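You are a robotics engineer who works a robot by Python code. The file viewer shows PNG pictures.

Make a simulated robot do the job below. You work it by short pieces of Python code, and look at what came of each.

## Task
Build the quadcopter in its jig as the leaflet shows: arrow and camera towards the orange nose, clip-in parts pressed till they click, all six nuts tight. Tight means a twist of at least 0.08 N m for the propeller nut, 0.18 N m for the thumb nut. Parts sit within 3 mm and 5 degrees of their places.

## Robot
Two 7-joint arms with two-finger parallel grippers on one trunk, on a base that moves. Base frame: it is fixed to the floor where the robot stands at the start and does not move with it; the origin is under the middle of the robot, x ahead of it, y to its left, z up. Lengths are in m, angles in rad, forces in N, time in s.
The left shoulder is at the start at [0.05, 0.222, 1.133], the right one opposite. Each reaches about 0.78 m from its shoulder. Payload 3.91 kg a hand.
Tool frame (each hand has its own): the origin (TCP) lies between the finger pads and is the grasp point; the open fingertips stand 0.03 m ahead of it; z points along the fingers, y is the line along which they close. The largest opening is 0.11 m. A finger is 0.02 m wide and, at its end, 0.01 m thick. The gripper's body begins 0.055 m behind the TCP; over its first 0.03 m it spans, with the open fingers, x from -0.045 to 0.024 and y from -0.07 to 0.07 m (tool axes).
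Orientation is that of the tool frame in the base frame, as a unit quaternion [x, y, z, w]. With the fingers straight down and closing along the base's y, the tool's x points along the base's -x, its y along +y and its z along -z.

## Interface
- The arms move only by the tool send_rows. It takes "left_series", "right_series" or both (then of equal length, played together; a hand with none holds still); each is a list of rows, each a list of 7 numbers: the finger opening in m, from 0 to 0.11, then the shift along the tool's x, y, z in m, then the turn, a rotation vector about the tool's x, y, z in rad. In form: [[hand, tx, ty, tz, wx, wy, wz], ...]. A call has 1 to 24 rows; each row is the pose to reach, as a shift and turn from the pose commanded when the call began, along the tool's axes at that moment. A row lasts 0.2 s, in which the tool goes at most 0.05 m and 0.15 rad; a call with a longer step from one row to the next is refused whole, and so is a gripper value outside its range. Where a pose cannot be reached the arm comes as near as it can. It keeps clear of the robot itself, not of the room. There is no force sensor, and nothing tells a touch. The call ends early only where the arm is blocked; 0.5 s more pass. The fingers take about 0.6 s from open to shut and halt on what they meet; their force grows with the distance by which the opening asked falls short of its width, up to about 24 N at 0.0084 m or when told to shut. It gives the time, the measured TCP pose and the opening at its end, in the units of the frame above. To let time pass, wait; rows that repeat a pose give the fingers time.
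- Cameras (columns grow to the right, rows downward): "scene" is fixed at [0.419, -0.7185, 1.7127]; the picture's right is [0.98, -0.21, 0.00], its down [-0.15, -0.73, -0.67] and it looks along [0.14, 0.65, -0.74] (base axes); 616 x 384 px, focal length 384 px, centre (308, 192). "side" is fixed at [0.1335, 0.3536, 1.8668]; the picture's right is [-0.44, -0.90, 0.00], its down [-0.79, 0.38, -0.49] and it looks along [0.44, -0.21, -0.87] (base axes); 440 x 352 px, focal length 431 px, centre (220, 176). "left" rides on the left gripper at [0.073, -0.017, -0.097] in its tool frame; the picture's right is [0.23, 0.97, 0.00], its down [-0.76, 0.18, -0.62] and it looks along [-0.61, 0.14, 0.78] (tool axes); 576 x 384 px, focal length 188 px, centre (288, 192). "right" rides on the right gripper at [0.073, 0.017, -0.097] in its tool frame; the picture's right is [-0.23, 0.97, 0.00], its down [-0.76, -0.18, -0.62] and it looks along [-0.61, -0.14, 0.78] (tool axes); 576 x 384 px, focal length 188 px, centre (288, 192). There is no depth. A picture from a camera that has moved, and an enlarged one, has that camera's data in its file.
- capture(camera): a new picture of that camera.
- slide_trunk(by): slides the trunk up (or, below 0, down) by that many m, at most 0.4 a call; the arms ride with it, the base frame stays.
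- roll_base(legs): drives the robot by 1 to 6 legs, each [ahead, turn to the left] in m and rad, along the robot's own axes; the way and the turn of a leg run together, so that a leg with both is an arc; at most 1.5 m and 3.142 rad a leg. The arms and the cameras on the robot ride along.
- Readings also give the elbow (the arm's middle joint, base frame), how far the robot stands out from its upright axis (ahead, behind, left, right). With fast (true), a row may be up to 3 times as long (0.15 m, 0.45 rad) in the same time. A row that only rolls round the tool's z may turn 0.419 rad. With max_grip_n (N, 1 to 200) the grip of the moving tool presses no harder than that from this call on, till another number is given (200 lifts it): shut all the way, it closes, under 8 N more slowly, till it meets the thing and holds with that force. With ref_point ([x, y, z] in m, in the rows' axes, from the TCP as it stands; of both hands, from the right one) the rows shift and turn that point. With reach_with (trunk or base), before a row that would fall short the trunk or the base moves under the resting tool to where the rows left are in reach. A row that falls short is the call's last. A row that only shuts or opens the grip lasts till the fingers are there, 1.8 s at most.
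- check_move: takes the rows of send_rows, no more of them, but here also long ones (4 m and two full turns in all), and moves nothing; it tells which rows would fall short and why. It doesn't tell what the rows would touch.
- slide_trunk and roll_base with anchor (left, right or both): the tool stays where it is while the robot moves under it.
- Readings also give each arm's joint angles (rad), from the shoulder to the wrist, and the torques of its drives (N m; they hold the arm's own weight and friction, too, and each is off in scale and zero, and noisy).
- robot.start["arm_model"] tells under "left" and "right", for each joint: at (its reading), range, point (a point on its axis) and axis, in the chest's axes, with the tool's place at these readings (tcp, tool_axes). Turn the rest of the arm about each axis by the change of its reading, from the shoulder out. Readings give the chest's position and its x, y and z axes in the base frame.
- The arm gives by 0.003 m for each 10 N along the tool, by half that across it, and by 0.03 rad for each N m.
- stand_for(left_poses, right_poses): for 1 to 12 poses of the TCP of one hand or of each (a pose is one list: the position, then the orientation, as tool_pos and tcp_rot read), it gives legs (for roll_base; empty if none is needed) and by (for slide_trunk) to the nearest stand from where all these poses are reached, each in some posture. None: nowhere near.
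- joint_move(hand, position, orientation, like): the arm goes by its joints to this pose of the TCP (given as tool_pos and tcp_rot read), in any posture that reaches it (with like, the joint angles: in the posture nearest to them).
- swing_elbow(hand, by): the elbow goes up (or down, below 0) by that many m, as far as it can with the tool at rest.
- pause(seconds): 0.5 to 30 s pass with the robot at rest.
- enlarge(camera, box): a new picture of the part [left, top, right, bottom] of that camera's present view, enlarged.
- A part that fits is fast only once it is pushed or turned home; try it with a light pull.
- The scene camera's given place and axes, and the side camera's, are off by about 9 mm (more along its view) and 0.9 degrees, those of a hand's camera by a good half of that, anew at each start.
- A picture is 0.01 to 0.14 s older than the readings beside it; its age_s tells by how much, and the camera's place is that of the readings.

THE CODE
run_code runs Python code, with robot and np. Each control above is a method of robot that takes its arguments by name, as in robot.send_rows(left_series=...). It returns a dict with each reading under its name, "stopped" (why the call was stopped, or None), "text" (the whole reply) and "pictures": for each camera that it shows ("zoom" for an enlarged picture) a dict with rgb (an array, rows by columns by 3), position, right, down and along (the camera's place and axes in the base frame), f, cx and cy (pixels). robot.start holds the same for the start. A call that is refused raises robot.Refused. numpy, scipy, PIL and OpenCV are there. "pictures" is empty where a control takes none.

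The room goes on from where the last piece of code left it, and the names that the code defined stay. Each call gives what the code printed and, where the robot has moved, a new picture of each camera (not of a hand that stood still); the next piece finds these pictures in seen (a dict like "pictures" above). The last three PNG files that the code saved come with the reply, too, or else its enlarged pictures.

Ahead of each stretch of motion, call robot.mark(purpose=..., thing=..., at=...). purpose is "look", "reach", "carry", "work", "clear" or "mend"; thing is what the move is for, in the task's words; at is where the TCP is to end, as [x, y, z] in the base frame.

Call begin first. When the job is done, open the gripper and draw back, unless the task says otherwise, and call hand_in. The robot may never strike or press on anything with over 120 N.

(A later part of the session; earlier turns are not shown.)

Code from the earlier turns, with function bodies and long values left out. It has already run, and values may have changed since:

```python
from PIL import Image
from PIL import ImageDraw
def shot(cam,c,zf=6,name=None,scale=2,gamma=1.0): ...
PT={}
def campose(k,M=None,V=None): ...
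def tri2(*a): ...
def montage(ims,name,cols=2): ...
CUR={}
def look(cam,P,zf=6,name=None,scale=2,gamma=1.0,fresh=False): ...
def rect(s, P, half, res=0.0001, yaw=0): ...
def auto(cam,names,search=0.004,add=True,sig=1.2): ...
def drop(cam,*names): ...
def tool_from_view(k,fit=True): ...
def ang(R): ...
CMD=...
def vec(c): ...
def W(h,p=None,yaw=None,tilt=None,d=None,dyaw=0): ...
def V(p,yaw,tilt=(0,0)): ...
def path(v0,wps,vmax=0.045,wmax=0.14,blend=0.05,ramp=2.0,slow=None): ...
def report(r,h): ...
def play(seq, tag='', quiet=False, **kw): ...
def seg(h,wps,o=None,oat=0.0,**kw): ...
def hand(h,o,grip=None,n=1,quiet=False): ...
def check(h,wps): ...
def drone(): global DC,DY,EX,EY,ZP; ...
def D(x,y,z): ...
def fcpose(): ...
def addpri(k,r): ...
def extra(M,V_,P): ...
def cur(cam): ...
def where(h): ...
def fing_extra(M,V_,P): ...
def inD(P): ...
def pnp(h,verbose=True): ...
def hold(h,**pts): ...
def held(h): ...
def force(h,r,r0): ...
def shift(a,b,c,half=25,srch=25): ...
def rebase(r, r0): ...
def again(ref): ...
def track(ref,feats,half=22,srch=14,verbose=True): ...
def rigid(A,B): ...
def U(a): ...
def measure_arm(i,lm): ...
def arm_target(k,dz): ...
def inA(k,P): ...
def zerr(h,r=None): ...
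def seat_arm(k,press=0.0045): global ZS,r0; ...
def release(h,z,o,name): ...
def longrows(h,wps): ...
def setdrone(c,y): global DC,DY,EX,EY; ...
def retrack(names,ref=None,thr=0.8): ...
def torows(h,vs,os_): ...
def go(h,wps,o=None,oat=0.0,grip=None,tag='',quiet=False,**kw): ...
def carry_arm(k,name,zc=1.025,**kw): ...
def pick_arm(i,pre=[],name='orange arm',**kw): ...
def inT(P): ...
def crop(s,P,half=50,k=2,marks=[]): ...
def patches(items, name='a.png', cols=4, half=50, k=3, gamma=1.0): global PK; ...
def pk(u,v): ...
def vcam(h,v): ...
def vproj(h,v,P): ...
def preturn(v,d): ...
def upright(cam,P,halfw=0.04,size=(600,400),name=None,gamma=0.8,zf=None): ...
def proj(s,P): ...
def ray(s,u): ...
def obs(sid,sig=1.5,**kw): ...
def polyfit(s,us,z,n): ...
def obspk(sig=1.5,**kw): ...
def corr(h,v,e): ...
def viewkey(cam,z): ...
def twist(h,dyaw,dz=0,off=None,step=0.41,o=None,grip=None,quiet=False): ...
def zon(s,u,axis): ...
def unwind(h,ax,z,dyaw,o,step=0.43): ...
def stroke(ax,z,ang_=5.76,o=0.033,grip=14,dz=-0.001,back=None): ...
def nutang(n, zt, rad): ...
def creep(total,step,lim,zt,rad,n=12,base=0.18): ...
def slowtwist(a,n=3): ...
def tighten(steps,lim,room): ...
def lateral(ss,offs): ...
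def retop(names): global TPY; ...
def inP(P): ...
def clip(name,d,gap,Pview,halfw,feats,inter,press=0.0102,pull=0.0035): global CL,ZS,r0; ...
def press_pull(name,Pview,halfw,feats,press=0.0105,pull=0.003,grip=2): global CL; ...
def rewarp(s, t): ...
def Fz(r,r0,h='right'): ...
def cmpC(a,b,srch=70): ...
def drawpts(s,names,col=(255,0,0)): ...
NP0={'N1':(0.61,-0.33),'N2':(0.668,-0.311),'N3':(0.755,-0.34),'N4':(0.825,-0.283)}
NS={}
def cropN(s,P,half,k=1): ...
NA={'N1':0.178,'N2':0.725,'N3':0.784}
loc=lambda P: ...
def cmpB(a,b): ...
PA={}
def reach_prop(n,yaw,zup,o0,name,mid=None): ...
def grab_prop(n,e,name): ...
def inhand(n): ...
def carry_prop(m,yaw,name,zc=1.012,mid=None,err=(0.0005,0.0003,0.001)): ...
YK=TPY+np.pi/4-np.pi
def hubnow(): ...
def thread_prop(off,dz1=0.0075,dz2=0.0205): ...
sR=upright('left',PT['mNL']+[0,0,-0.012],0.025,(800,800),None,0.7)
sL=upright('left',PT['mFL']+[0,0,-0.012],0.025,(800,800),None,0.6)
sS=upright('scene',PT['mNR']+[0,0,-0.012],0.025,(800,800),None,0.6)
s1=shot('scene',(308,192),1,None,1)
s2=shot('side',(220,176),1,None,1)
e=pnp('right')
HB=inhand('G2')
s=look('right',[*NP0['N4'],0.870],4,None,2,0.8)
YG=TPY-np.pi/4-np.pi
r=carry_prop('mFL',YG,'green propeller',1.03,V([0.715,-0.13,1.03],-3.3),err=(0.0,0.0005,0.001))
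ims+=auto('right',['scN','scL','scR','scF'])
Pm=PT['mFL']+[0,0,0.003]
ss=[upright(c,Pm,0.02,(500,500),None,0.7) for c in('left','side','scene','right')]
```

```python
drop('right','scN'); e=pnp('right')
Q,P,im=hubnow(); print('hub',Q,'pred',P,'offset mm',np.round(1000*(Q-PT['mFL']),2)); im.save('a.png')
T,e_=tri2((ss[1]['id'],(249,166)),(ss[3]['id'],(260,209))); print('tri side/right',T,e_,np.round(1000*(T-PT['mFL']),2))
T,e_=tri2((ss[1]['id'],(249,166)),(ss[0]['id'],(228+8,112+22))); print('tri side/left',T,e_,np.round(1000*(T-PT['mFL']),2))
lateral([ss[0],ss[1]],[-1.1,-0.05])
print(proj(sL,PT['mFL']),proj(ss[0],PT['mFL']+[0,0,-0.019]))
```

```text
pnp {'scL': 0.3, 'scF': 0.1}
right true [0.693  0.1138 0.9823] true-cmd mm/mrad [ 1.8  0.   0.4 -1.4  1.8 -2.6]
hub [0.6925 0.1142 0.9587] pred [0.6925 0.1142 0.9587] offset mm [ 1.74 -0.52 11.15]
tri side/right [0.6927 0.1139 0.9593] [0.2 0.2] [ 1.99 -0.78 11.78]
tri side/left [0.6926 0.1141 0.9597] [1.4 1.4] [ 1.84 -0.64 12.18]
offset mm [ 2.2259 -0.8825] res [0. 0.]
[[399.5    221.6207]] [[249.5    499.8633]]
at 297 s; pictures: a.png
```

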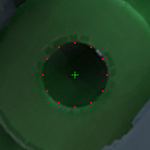

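```python
def seat_prop(off,ztop,m,name):
    dz=ztop-0.9375+0.002
    r=thread_prop(off,dz2=dz)
    ok=CMD['right']['p'][2]<0.967 and zerr('right')<0.0052
    if ok: release('right',CMD['right']['p'][2]+0.001,0.028,name)
    CUR.pop('left',None); CUR.pop('right',None)
    a=upright('left',PT[m]+[0,0,-0.010],0.025,(600,600),None,0.7); b=upright('right',PT[m]+[0,0,-0.010],0.025,(600,600),None,0.7); montage([a['im'],b['im']],'a.png',2)
    print('released',ok); return a,b
a_,b_=seat_prop((0.0019,-0.00065),0.9592,'mFL','green propeller')
```

```text
right t 297.9 cmd [0.6893 0.1144 0.9743] yaw -3.772 open 0.0154 chest z 1.1663 stopped None
   err mm [ 2.  -0.   0.8] fk [0.3 0.2 0.8] | mrad [-3.2  3.1 -2.5] fk [-0.6  4.5 -3.3]
   q [1.466, 0.311, -1.382, 1.136, -1.724, 1.672, 1.815] tq [15.32, -1.45, 6.86, -1.17, -0.27, -0.04, 0.14]
   push by hand N [0.1 0.4 0. ] dtq [ 0.2  -0.91 -0.11 -0.15 -0.05 -0.03  0.02]
right t 299.1 cmd [0.6893 0.1144 0.9581] yaw -3.772 open 0.0154 chest z 1.1664 stopped None
   err mm [ 1.8 -1.2  2.7] fk [ 0.1 -0.4  2.2] | mrad [-3.8  1.2 -2.5] fk [-3.2  2.  -2.2]
   q [1.443, 0.312, -1.395, 1.136, -1.738, 1.646, 1.813] tq [13.24, -0.87, 6.09, -1.4, -0.16, -0.15, 0.11]
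   push by hand N [ 0.1  0.8 -3.9] dtq [-1.88 -0.33 -0.88 -0.38  0.06 -0.14 -0.01]
released True
at 300 s; pictures: scene, right, side, a.png
```

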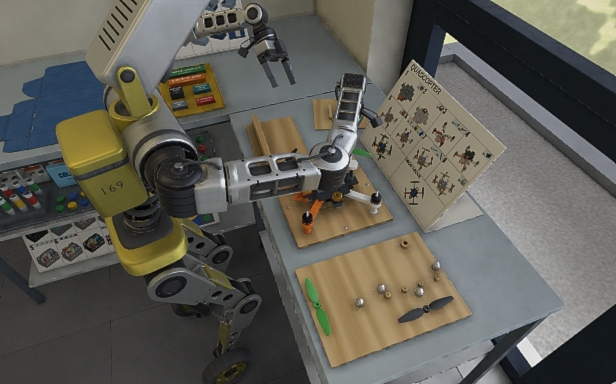

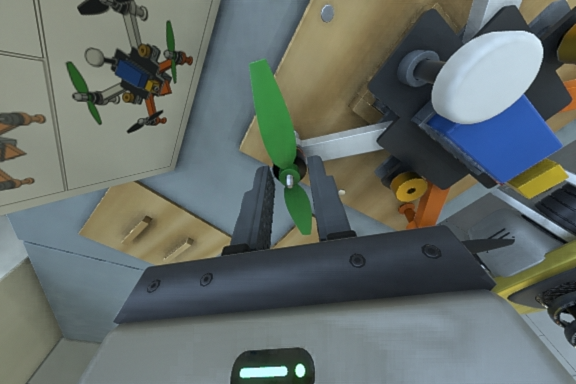

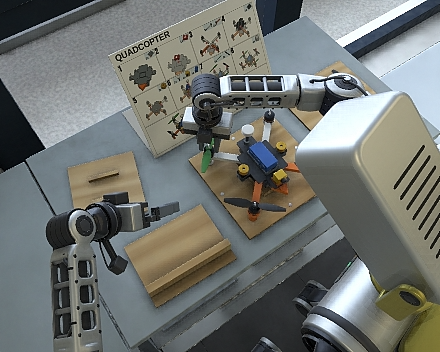

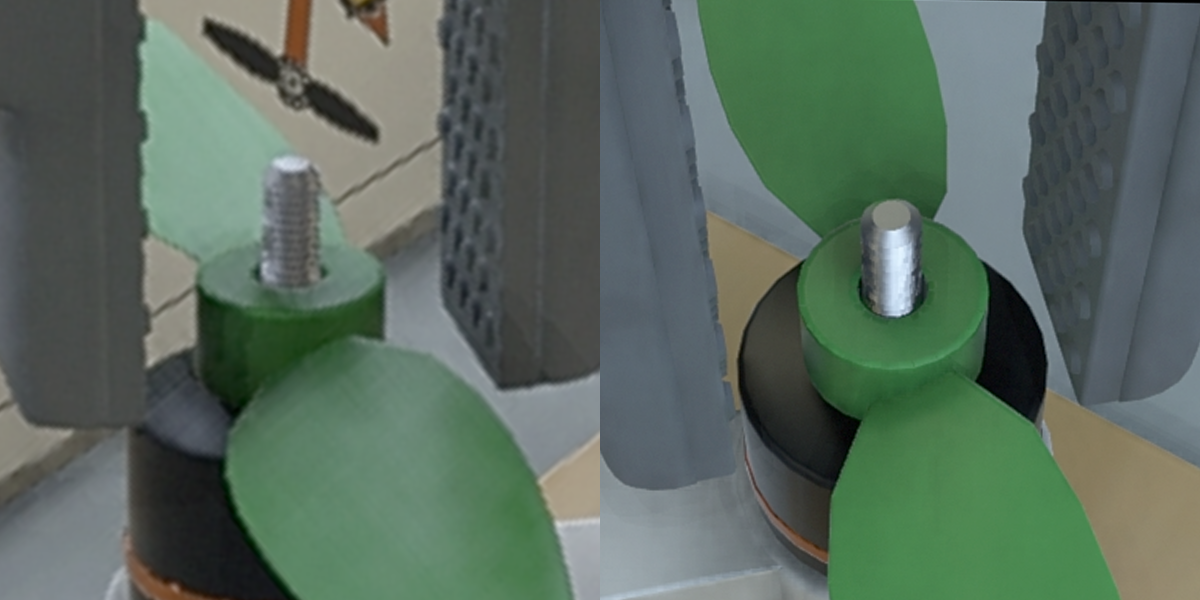

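```python
r=reach_prop('K2',PA['K2']-np.pi,1.03,0.028,'black propeller',V([0.725,-0.15,1.03],-3.25))
ims=auto('right',['K2']); e=pnp('right')
CUR.pop('scene',None); CUR.pop('side',None); CUR.pop('left',None)
patches([(c,PT[n]) for c in('scene','side') for n in['mNL','mFL','mNR','mFR']],'a.png',4,half=60,k=3,gamma=0.8)
s=look('right',[0.823,-0.283,0.870],6,None,2,0.8); NS['N4','right']=cropN(s,[0.823,-0.283,0.870],300)
s=look('scene',[0.823,-0.283,0.870],6,None,2,0.8); NS['N4','scene']=cropN(s,[0.823,-0.283,0.870],100,3)
montage([NS['N4','right']['im'],NS['N4','scene']['im']],'b.png',2); montage(ims,'c.png',1)
```

```text
right t 303.7 cmd [ 0.7528 -0.3825  0.904 ] yaw -2.931 open 0.0284 chest z 1.1675 stopped None
   err mm [ 0.1 -2.5  2.5] fk [-0.3 -1.   3.3] | mrad [-2.2  1.8 -2.5] fk [-3.   2.6 -4.8]
   q [1.267, 1.267, -1.393, 1.033, -1.593, 1.431, -0.073] tq [9.47, 2.55, 6.9, -1.83, -0.2, -0.06, 0.18]
pnp {'K2': 0.1}
right true [ 0.7527 -0.3838  0.9066] true-cmd mm/mrad [-0.1 -1.3  2.6 -1.2  2.7 -3. ]
at 304 s; pictures: scene, right, side, a.png, b.png, c.png
```

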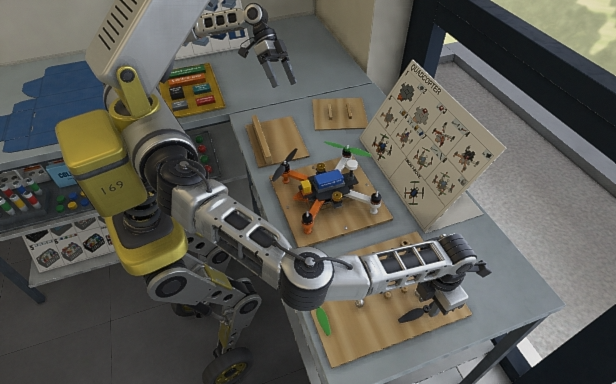

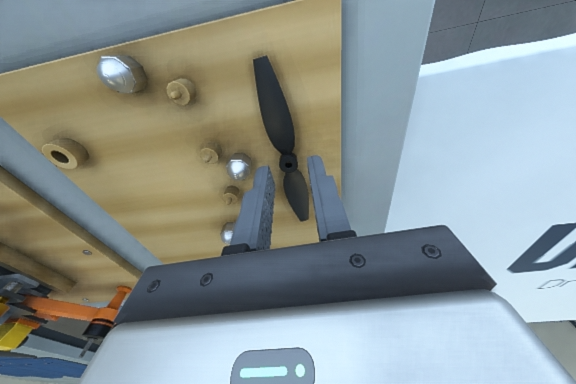

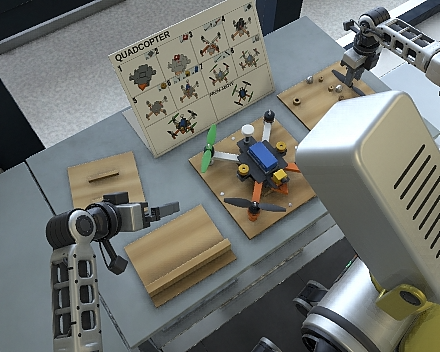

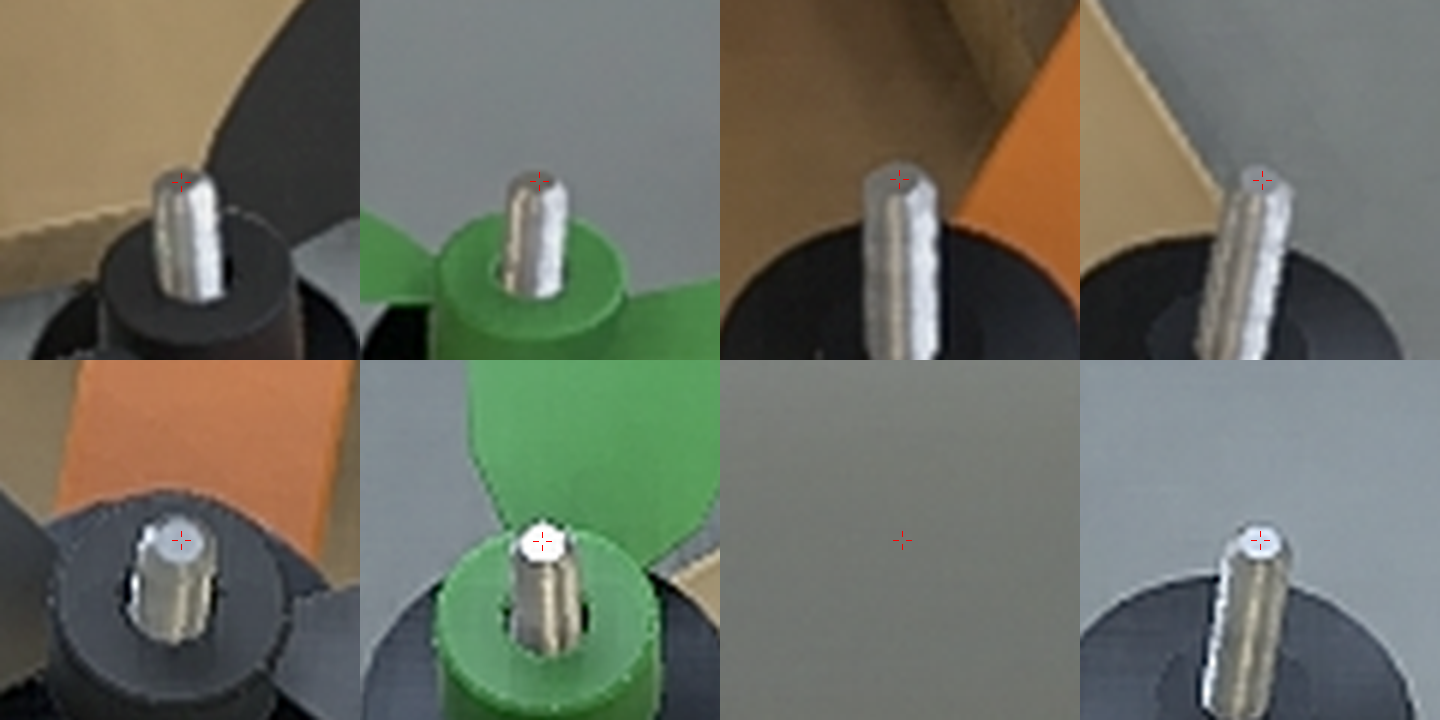

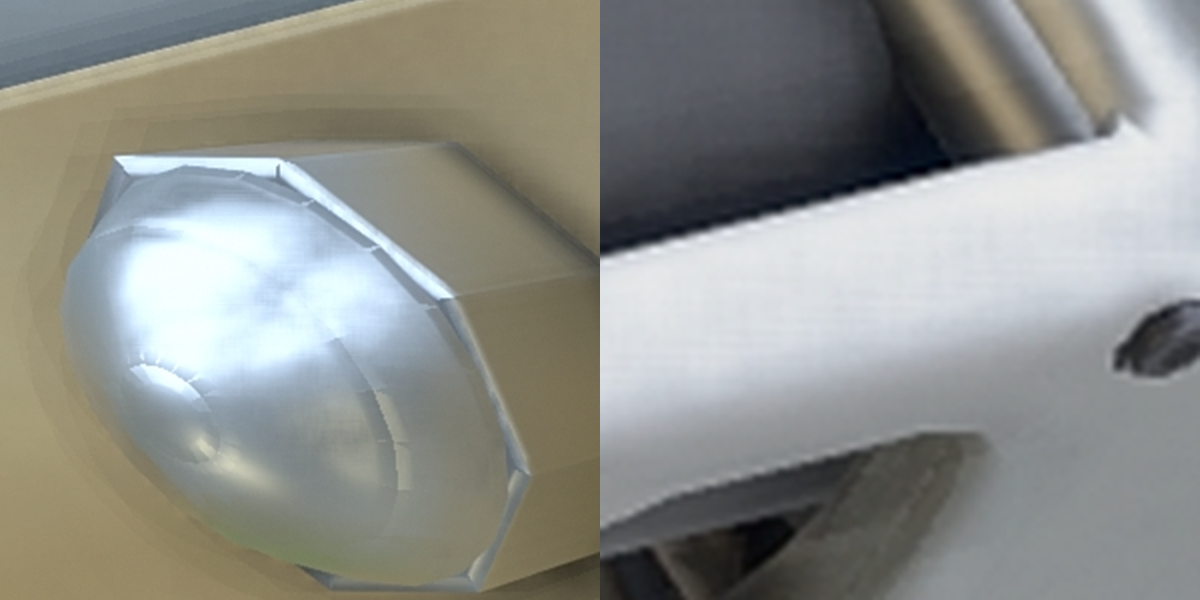

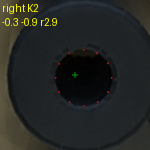

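```python
c,rr,an=polyfit(NS['N4','right'],[(114,155),(285,159),(453,297),(531,474),(478,592),(330,590)],0.8703,8); print(c,rr,an); PT['N4']=c; NA['N4']=an
e[2]=0.0018
r=grab_prop('K2',e,'black propeller')
ims=auto('right',['K2']); e=pnp('right'); HB=inhand('K2'); print('hub top in tool',HB)
assert 0.014<r['right_opening']<0.018
r=carry_prop('mFR',YK,'black propeller',1.012,None,err=(0.0008,0.0008,0.001)); r0=r
ims+=auto('right',['scN','scL','scR','scF']); montage(ims,'c.png',6)
def fourviews(m):
    global ss
    for c in('left','side','scene'): CUR.pop(c,None)
    Pm=PT[m]+[0,0,0.003]
    ss=[upright(c,Pm,0.02,(500,500),None,0.7) for c in('left','side','scene','right')]; montage([s['im'] for s in ss],'a.png',2)
fourviews('mFR')
```

```text
[ 0.8195 -0.2814  0.8703] 0.0100450588627653 0.742410109162494
right t 305.5 cmd [ 0.7529 -0.3812  0.8877] yaw -2.931 open 0.0156 chest z 1.1675 stopped None
   err mm [-0.3 -1.6  2.3] fk [-0.4 -0.7  2. ] | mrad [-4.2  1.6 -4.5] fk [-3.6  3.9 -5.2]
   q [1.23, 1.251, -1.4, 1.016, -1.583, 1.389, -0.075] tq [9.63, 2.88, 6.84, -2.08, -0.18, 0.0, 0.15]
pnp {'K2': 0.0}
right true [ 0.7531 -0.3825  0.8895] true-cmd mm/mrad [ 0.3 -1.3  1.8 -3.6  2.9 -3.9]
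hub top in tool [-0.0003 -0.0001  0.0231]
right t 308.5 cmd [ 0.72   -0.0809  0.9813] yaw -2.201 open 0.0151 chest z 1.1639 stopped None
   err mm [-1.4  0.6  1.9] fk [1.1 0.1 0.9] | mrad [ 1.8  0.9 -2.5] fk [ 4.5 -0.1 -3.2]
   q [1.454, 0.869, -1.368, 1.471, -1.655, 1.672, 0.026] tq [12.88, 0.34, 7.68, -1.35, -0.24, -0.07, 0.19]
at 309 s; pictures: scene, right, side, c.png, a.png
```

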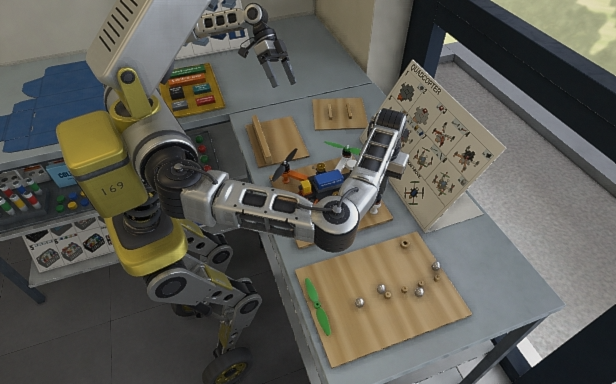

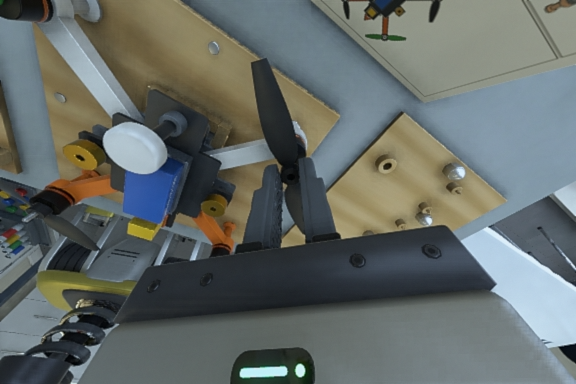

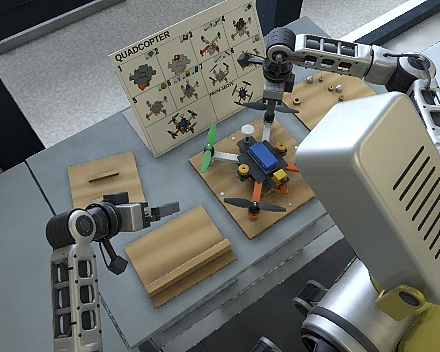

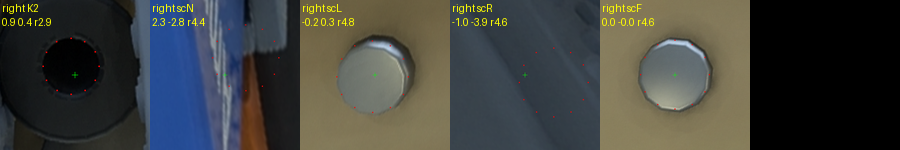

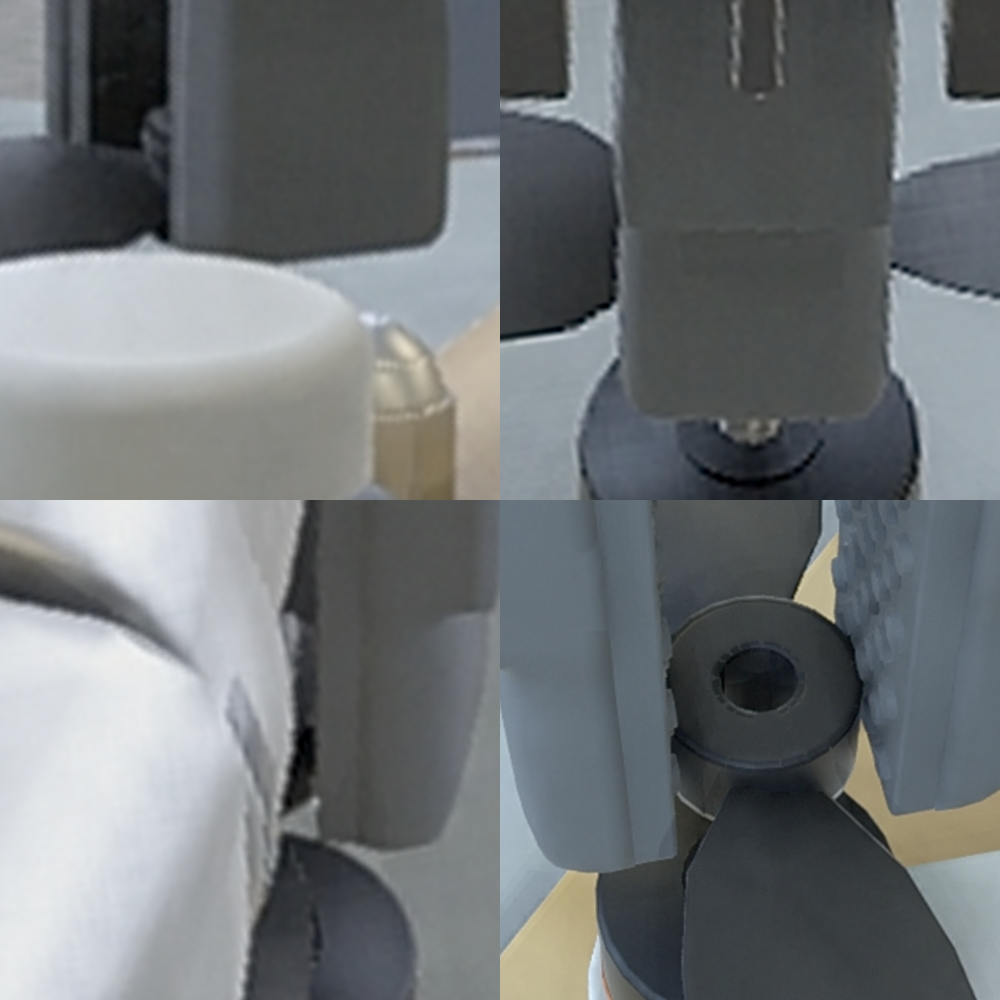

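```python
drop('right','scN'); drop('right','scR'); e=pnp('right')
Q,P,im=hubnow(); print('hub',Q,'pred',P,'offset mm',np.round(1000*(Q-PT['mFR']),2)); im.save('a.png')
for s in ss: print(s['cam'],np.round((campose(s['view'])[1]@s['Rv'])[:2,0],2),'hub px',proj(s,Q),'tcp tip px',proj(s,tool_from_view(CUR['right']['view'])[0]+[0,0,-0.03]))
```

```text
pnp {'scL': 0.2, 'scF': 0.3}
right true [ 0.7197 -0.08    0.9826] true-cmd mm/mrad [-0.2  0.9  1.3  3.7  0.6 -0.6]
hub [ 0.7195 -0.0801  0.9595] pred [ 0.7195 -0.0801  0.9595] offset mm [-1.06  0.22 12.  ]
left [-0.87 -0.5 ] hub px [[259.6429 142.7196]] tcp tip px [[256.6985 226.6517]]
side [-0.59 -0.81] hub px [[255.1476 188.3303]] tcp tip px [[252.7345 241.4917]]
scene [ 0.9  -0.43] hub px [[236.2739 174.9619]] tcp tip px [[238.5536 232.7892]]
right [-0.67  0.74] hub px [[258.2919 179.0294]] tcp tip px [[256.785 230.458]]
at 309 s; pictures: a.png
```

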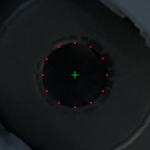

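```python
a_,b_=seat_prop((-0.00105,0.00015),0.9595,'mFR','black propeller')
```

```text
right t 309.8 cmd [ 0.721  -0.0811  0.9738] yaw -2.201 open 0.0151 chest z 1.1639 stopped None
   err mm [1.  0.7 1.7] fk [1.3 0.8 1. ] | mrad [-2.7  5.3 -0.7] fk [-1.7  4.7 -0.3]
   q [1.443, 0.86, -1.375, 1.456, -1.662, 1.663, 0.017] tq [12.92, 0.89, 7.52, -1.85, -0.71, -0.18, 0.17]
   push by hand N [ 2.3 -0.9 -0.7] dtq [ 0.04  0.55 -0.16 -0.5  -0.47 -0.11 -0.02]
right t 311.0 cmd [ 0.721  -0.0811  0.9573] yaw -2.201 open 0.0151 chest z 1.1639 stopped None
   err mm [-0.1 -0.6  3.1] fk [ 1.5 -0.1  2.7] | mrad [-0.   4.5 -0.7] fk [ 0.2  3.2 -2.7]
   q [1.415, 0.864, -1.382, 1.457, -1.676, 1.63, 0.016] tq [12.42, 0.96, 7.24, -2.58, -0.8, 0.13, 0.1]
   push by hand N [ 1.9 -2.3 -1.3] dtq [-0.46  0.62 -0.44 -1.23 -0.56  0.2  -0.09]
released True
at 312 s; pictures: scene, right, side, a.png
```

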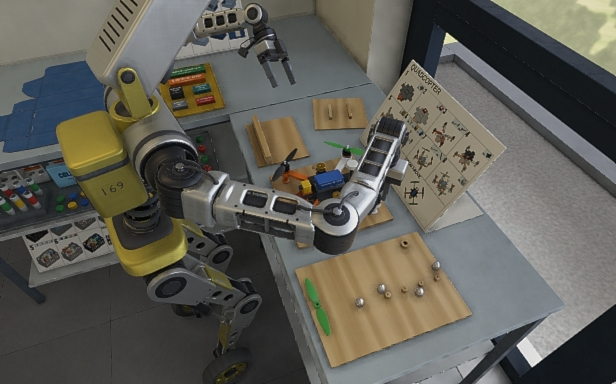

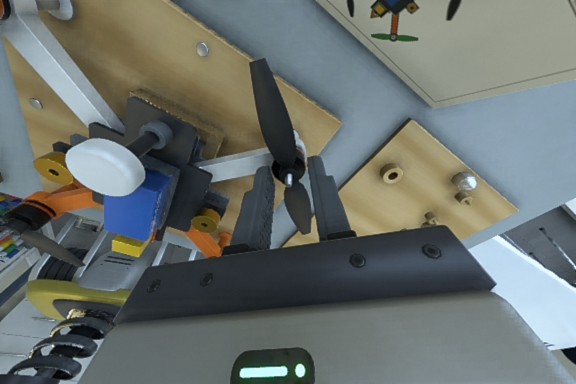

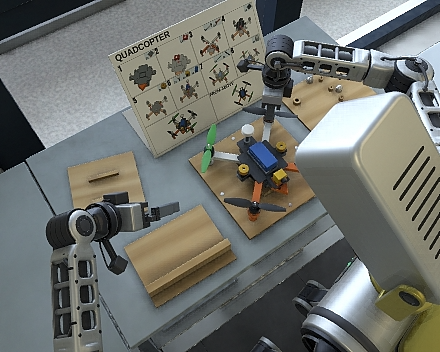

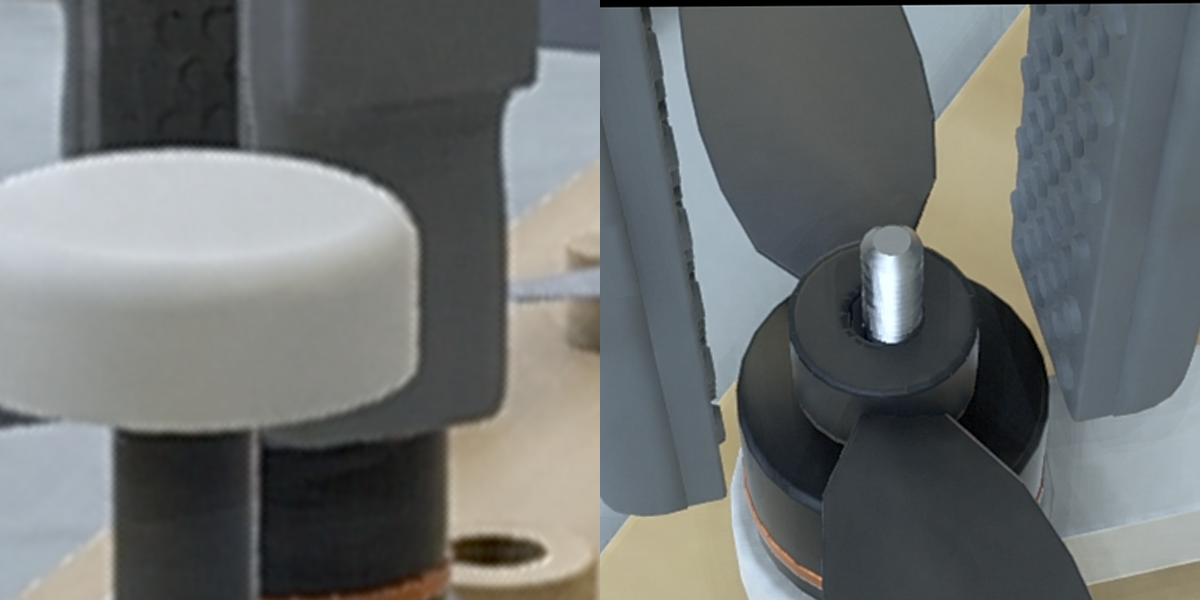

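```python
r=reach_prop('G1',PA['G1']-np.pi,1.005,0.028,'green propeller')
ims=auto('right',['G1']); e=pnp('right')
CUR.pop('scene',None); CUR.pop('side',None); CUR.pop('left',None)
patches([(c,PT[n]) for c in('scene','side') for n in['mNL','mFL','mNR','mFR']],'a.png',4,half=60,k=3,gamma=0.8)
montage(ims,'c.png',1)
```

```text
right t 314.8 cmd [ 0.5066 -0.3242  0.904 ] yaw -1.421 open 0.028 chest z 1.168 stopped None
   err mm [0.  0.7 1.9] fk [-1.1 -0.6  1.5] | mrad [-3.2  5.4 -6.6] fk [-4.3  4.8 -8.8]
   q [1.279, 1.976, -1.653, 2.258, -1.709, 1.234, -1.037] tq [1.97, 1.62, 6.44, -1.91, -0.27, -0.05, 0.19]
pnp {'G1': 0.0}
right true [ 0.5066 -0.3238  0.9056] true-cmd mm/mrad [ 0.   0.4  1.6 -2.3  5.1 -6.1]
at 315 s; pictures: scene, right, side, a.png, c.png
```

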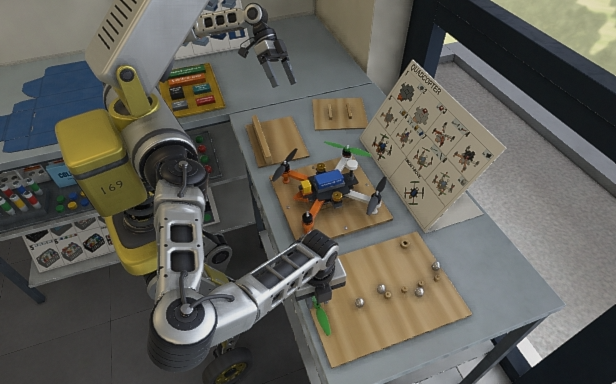

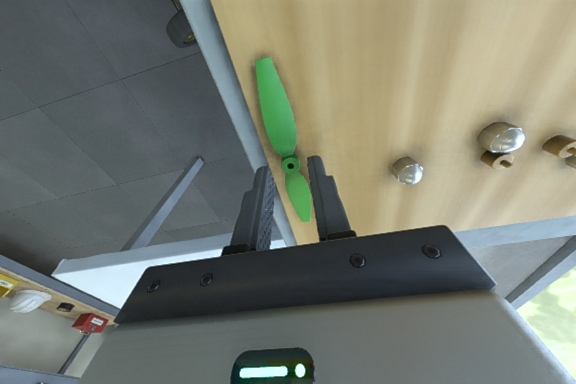

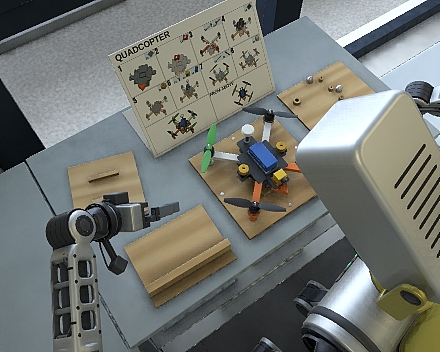

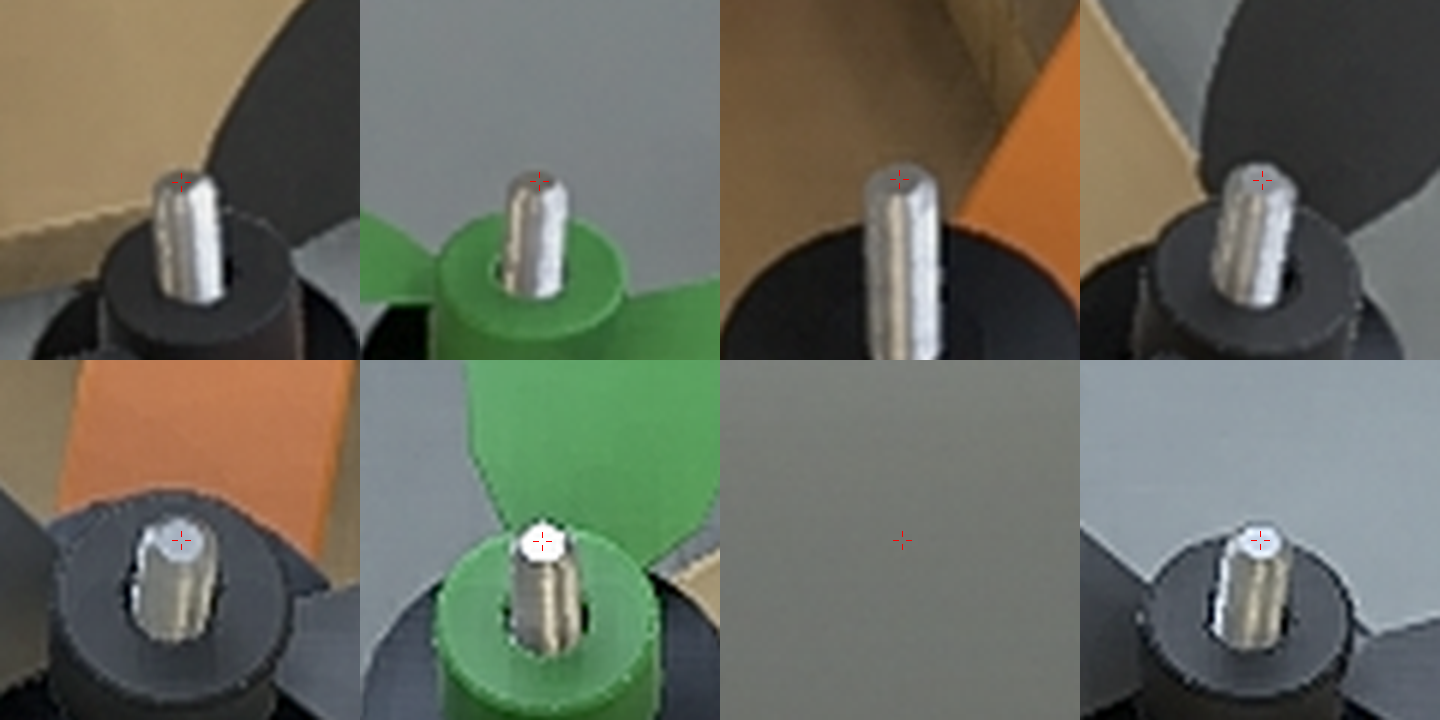

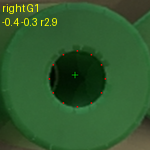

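```python
e[2]=0.0012
r=grab_prop('G1',e,'green propeller')
ims=auto('right',['G1']); e=pnp('right'); HB=inhand('G1'); print('hub top in tool',HB)
assert 0.014<r['right_opening']<0.018
r=carry_prop('mNR',TPY-np.pi/4,'green propeller',1.008,None,err=(0.0005,0.0010,0.001)); r0=r
ims+=auto('right',['scN','scL','scR','scF']); montage(ims,'c.png',6)
fourviews('mNR')
```

```text
right t 316.8 cmd [ 0.5066 -0.3246  0.8883] yaw -1.421 open 0.0153 chest z 1.165 stopped None
   err mm [-0.7  0.2  2.6] fk [ 0.2 -0.9  2.9] | mrad [-1.7  4.1 -2.3] fk [-2.1  4.  -1.3]
   q [1.26, 1.96, -1.681, 2.246, -1.733, 1.192, -1.035] tq [2.32, 1.97, 6.57, -1.43, -0.17, 0.02, 0.17]
pnp {'G1': 0.1}
right true [ 0.5067 -0.3245  0.8903] true-cmd mm/mrad [ 0.1  0.1  2.  -1.9  3.1 -1.2]
hub top in tool [ 0.0003 -0.      0.0239]
right t 319.3 cmd [ 0.5249 -0.1113  0.9821] yaw -0.630 open 0.0153 chest z 1.1674 stopped None
   err mm [-0.3 -0.7  2.3] fk [0.2 0.2 2.3] | mrad [-0.6 -1.9 -2.5] fk [-0.6 -1.9 -0.4]
   q [1.374, 1.236, -1.326, 2.342, -1.578, 1.658, -1.04] tq [7.86, 0.7, 6.71, -1.76, -0.21, -0.06, 0.17]
at 319 s; pictures: scene, right, side, c.png, a.png
```

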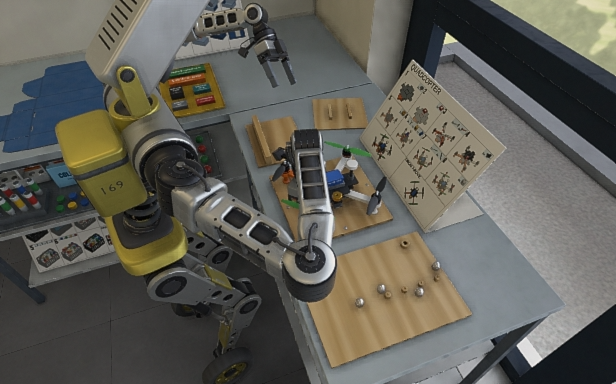

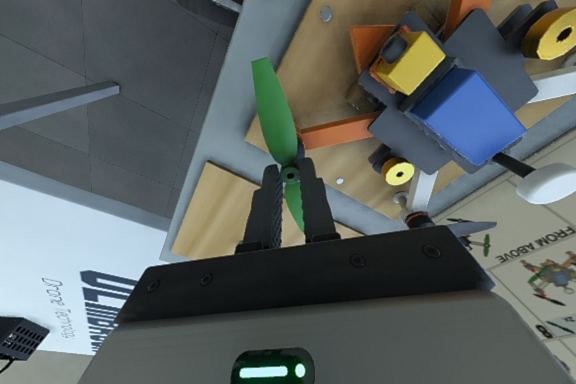

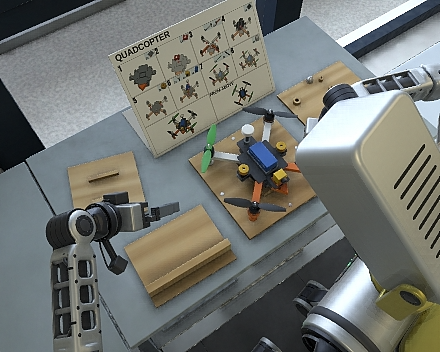

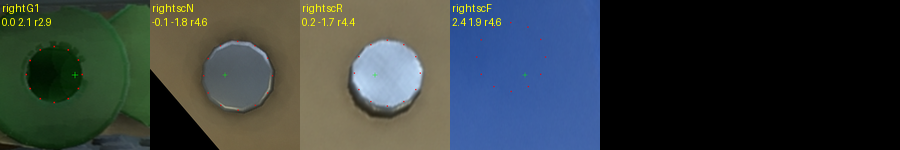

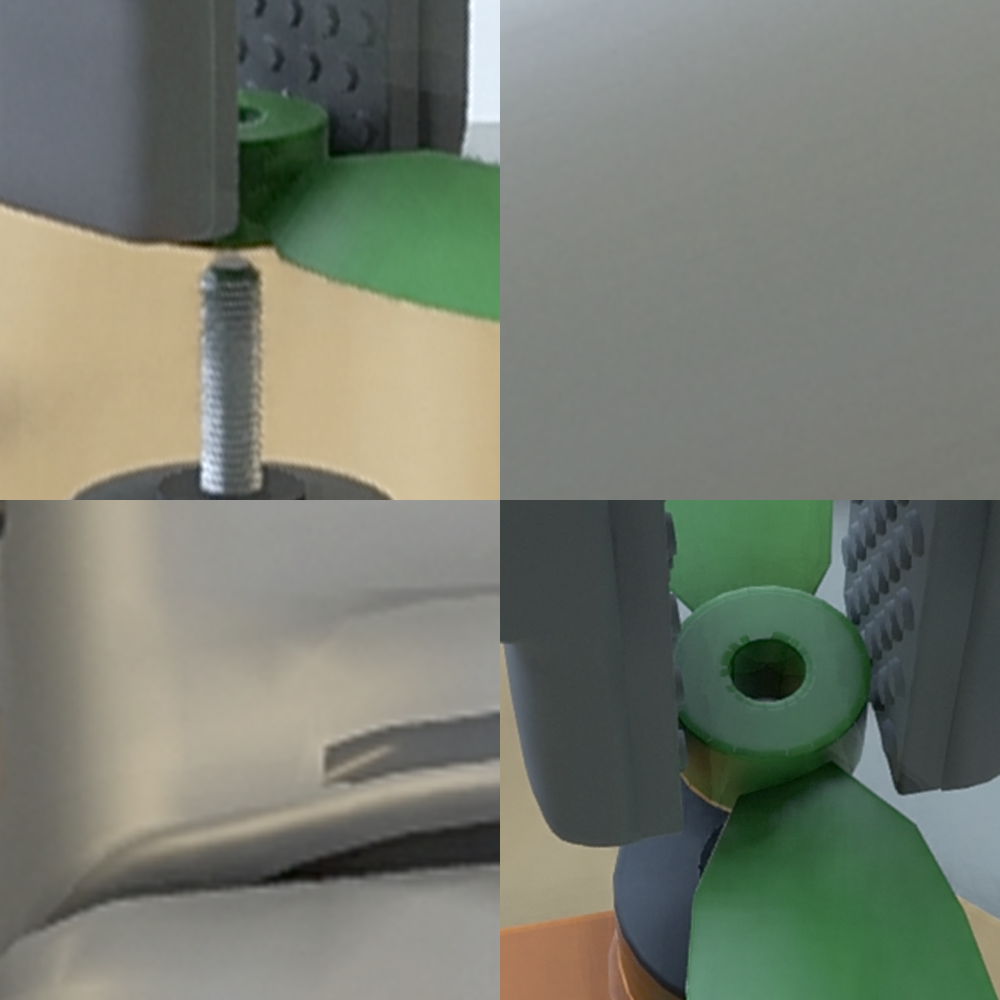

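```python
drop('right','scF'); e=pnp('right')
Q,P,im=hubnow(); print('hub',Q,'pred',P,'offset mm',np.round(1000*(Q-PT['mNR']),2)); im.save('a.png')
for s in ss: print(s['cam'],np.round((campose(s['view'])[1]@s['Rv'])[:2,0],2),'hub px',proj(s,Q),'motor',proj(s,PT['mNR']+[0,0,-0.020]))
# motor rim seen by the right camera
s=ss[3]; th=np.linspace(0,2*np.pi,60); im=s['im'].copy(); d=ImageDraw.Draw(im)
for t in th:
    u=proj(s,PT['mNR']+[0.0138*np.cos(t),0.0138*np.sin(t),-0.0205])[0]; d.point(tuple(u),fill=(255,0,0))
im.resize((1000,1000)).save('a.png')
```

```text
pnp {'scN': 0.2, 'scR': 0.3}
right true [ 0.5255 -0.1109  0.9832] true-cmd mm/mrad [ 0.6  0.4  1.1  0.  -1.8 -1.1]
hub [ 0.5253 -0.1107  0.9593] pred [ 0.5253 -0.1107  0.9593] offset mm [ 0.15 -0.57 11.79]
left [-0.99 -0.16] hub px [[248.7858 141.6118]] motor [[249.5    522.1161]]
side [-0.76 -0.65] hub px [[252.7067 182.6936]] motor [[249.5    405.9357]]
scene [ 0.98 -0.18] hub px [[252.6361 185.1802]] motor [[249.5    426.9063]]
right [-0.73 -0.68] hub px [[267.1177 169.2381]] motor [[261.5649 369.9054]]
at 319 s; pictures: a.png
```

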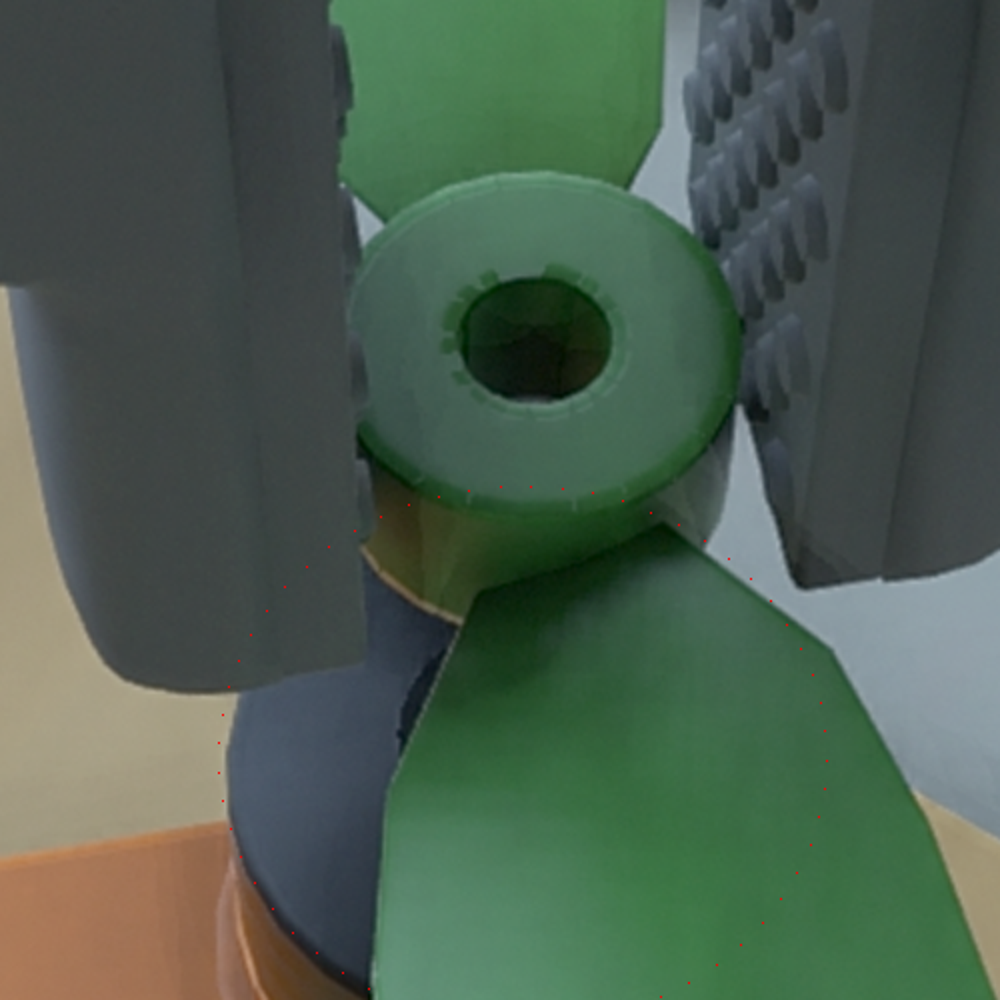

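```python
a_,b_=seat_prop((0.0002,-0.00045),0.9593,'mNR','green propeller')
```

```text
right t 320.5 cmd [ 0.5247 -0.1109  0.9746] yaw -0.630 open 0.0153 chest z 1.1674 stopped None
   err mm [ 0.2 -0.2  1. ] fk [ 0.8 -0.1  1.8] | mrad [-1.2 -3.8 -2.5] fk [-0.5 -0.1 -3.5]
   q [1.354, 1.236, -1.337, 2.34, -1.602, 1.641, -1.04] tq [7.69, -0.09, 6.67, -1.87, -0.25, -0.03, 0.17]
   push by hand N [ 0.2  0.1 -0.5] dtq [-0.17 -0.79 -0.04 -0.11 -0.04  0.03  0.  ]
right t 321.6 cmd [ 0.5247 -0.1109  0.9583] yaw -0.630 open 0.0153 chest z 1.1675 stopped None
   err mm [1.5 0.2 3.7] fk [ 0.3 -0.   3.3] | mrad [-1.2 -3.8 -2.5] fk [-1.7 -1.3 -2.3]
   q [1.318, 1.236, -1.36, 2.34, -1.651, 1.609, -1.042] tq [6.72, 0.43, 5.82, -1.26, -0.22, -0.19, 0.2]
   push by hand N [-0.1  0.7 -4. ] dtq [-1.14 -0.27 -0.89  0.5  -0.01 -0.13  0.03]
released True
at 322 s; pictures: scene, right, side, a.png
```

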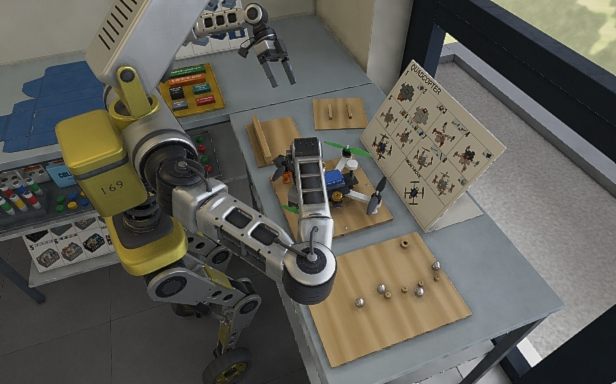

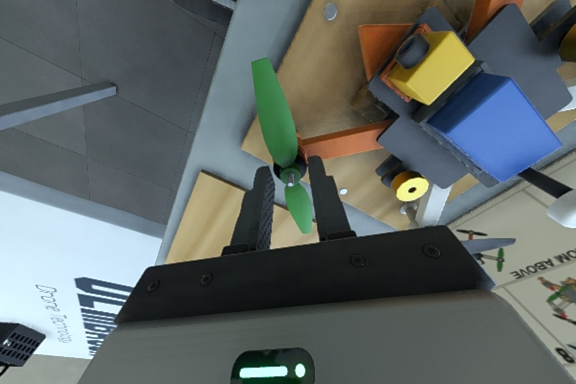

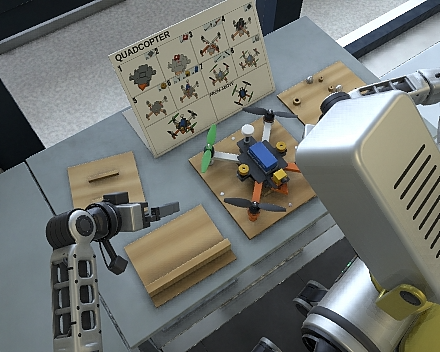

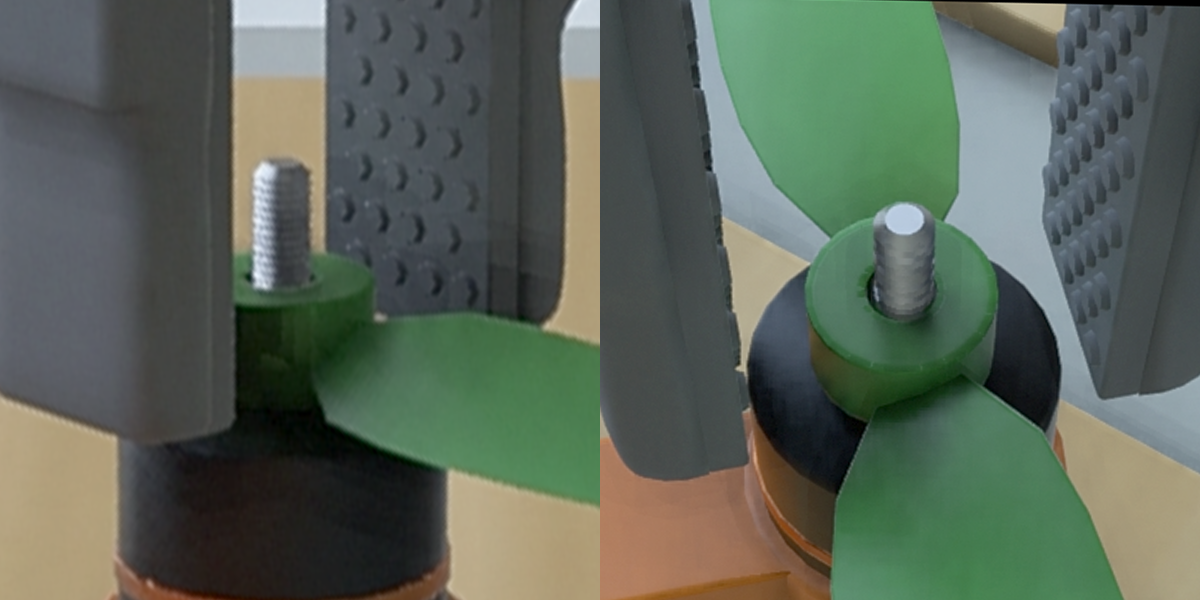

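```python
print([ (j['range']) for j in robot.start['arm_model']['right']['joints']] if 'joints' in robot.start['arm_model']['right'] else robot.start['arm_model']['right'].keys())
from scipy.ndimage import gaussian_filter, map_coordinates
def octfit(P,an,srch=0.003,cam='right',fitang=False):
    s=look(cam,P,6,None,1.5,0.8); res=0.00005; half=0.015
    a=rect(s,P,half,res); g=gaussian_filter(a.astype(float),(2,2,0)); gy=np.gradient(g,axis=0); gx=np.gradient(g,axis=1); n=a.shape[0]//2
    c=campose(s['view'])[0]-P; ca=np.arctan2(c[1],c[0]); best=None
    for da in (np.arange(-0.39,0.4,0.03) if fitang else [0]):
        pts=[];nr=[]
        for k in range(8):
            t=an+da+k*np.pi/4
            if np.cos(t-ca)<-0.1: continue
            nn=np.array([np.cos(t),np.sin(t)]); tt=np.array([-nn[1],nn[0]])
            for w in np.linspace(-0.0036,0.0036,15): pts.append(nn*0.00915+tt*w); nr.append(nn)
        pts=np.array(pts); nr=np.array(nr); D_=np.arange(-srch,srch+1e-9,0.0001); dx,dy=np.meshgrid(D_,D_,indexing='ij')
        ii=np.clip(np.round(n-(pts[:,0]+dx[...,None])/res).astype(int),0,2*n); jj=np.clip(np.round(n-(pts[:,1]+dy[...,None])/res).astype(int),0,2*n)
        sc=np.sqrt(np.clip(gy[ii,jj,2]*nr[:,0]+gx[ii,jj,2]*nr[:,1],0,None)).mean(-1)   # brighter inside
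        k=np.unravel_index(sc.argmax(),sc.shape)
        if best is None or sc.max()>best[0]: best=(sc.max(),dx[k],dy[k],da)
    Q=P+[best[1],best[2],0]; im=Image.fromarray(a); d=ImageDraw.Draw(im)
    for k in range(8):
        t=an+best[3]+np.pi/8+k*np.pi/4; x=n-(best[2]+0.0099*np.sin(t))/res; y=n-(best[1]+0.0099*np.cos(t))/res; d.ellipse([x-2,y-2,x+2,y+2],fill=(255,0,0))
    s['im']=s['raw']=None
    return Q,an+best[3],im
def reach_nut(n,yaw,zup,o0,mid=None,wmax=0.3):
    P=PT[n]; robot.mark(purpose='reach',thing='propeller nut',at=[P[0],P[1],0.891])
    a=W('right'); a[2]=zup; wps=[a]+([mid] if mid is not None else [])+[V([P[0],P[1],0.99],yaw),V([P[0],P[1],0.914],yaw)]
    vs=path(W('right'),wps,wmax=wmax,blend=0.035,slow=(0.008,0.012))
    return play({'right':(vs,[0.028]*len(vs))},_long=True,fast=True,max_grip_n=200)
def nuterr(n):
    cur('right'); Q,an,im=octfit(PT[n],NA[n]); p,R=tool_from_view(CUR['right']['view'])
    e=p-CMD['right']['p']; e[:2]-=(Q-PT[n])[:2]; print('nut seen',np.round(1000*(Q-PT[n]),1),'hand err',np.round(1000*e,1),'nut in tool',np.round(1000*R.T@(Q-p),1)); return e,R.T@(Q-p),im
r=reach_nut('N1',NA['N1']-np.pi/4,1.0,0.028)
e,_,im=nuterr('N1'); im.save('b.png')
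CUR.pop('scene',None); CUR.pop('side',None); CUR.pop('left',None)
patches([(c,PT[n]) for c in('scene','side') for n in['mNL','mFL','mNR','mFR']],'a.png',4,half=60,k=3,gamma=0.8)
```

```text
dict_keys(['at', 'range', 'point', 'axis', 'slides', 'tcp', 'tool_axes'])
right t 324.8 cmd [ 0.6053 -0.3385  0.914 ] yaw -0.607 open 0.0284 chest z 1.1647 stopped None
   err mm [-0.5 -0.2  2.9] fk [-1.   1.4  2.2] | mrad [-5.1  3.7 -8.3] fk [-2.3  3.  -7.8]
   q [1.222, 1.724, -1.463, 1.894, -1.597, 1.333, -1.977] tq [4.89, 2.27, 7.4, -2.25, -0.2, -0.05, 0.14]
nut seen [-0.7 -0.8  0. ] hand err [-0.1  0.9  2.3] nut in tool [-0.7 -0.3 46. ]
at 325 s; pictures: scene, right, side, b.png, a.png
```

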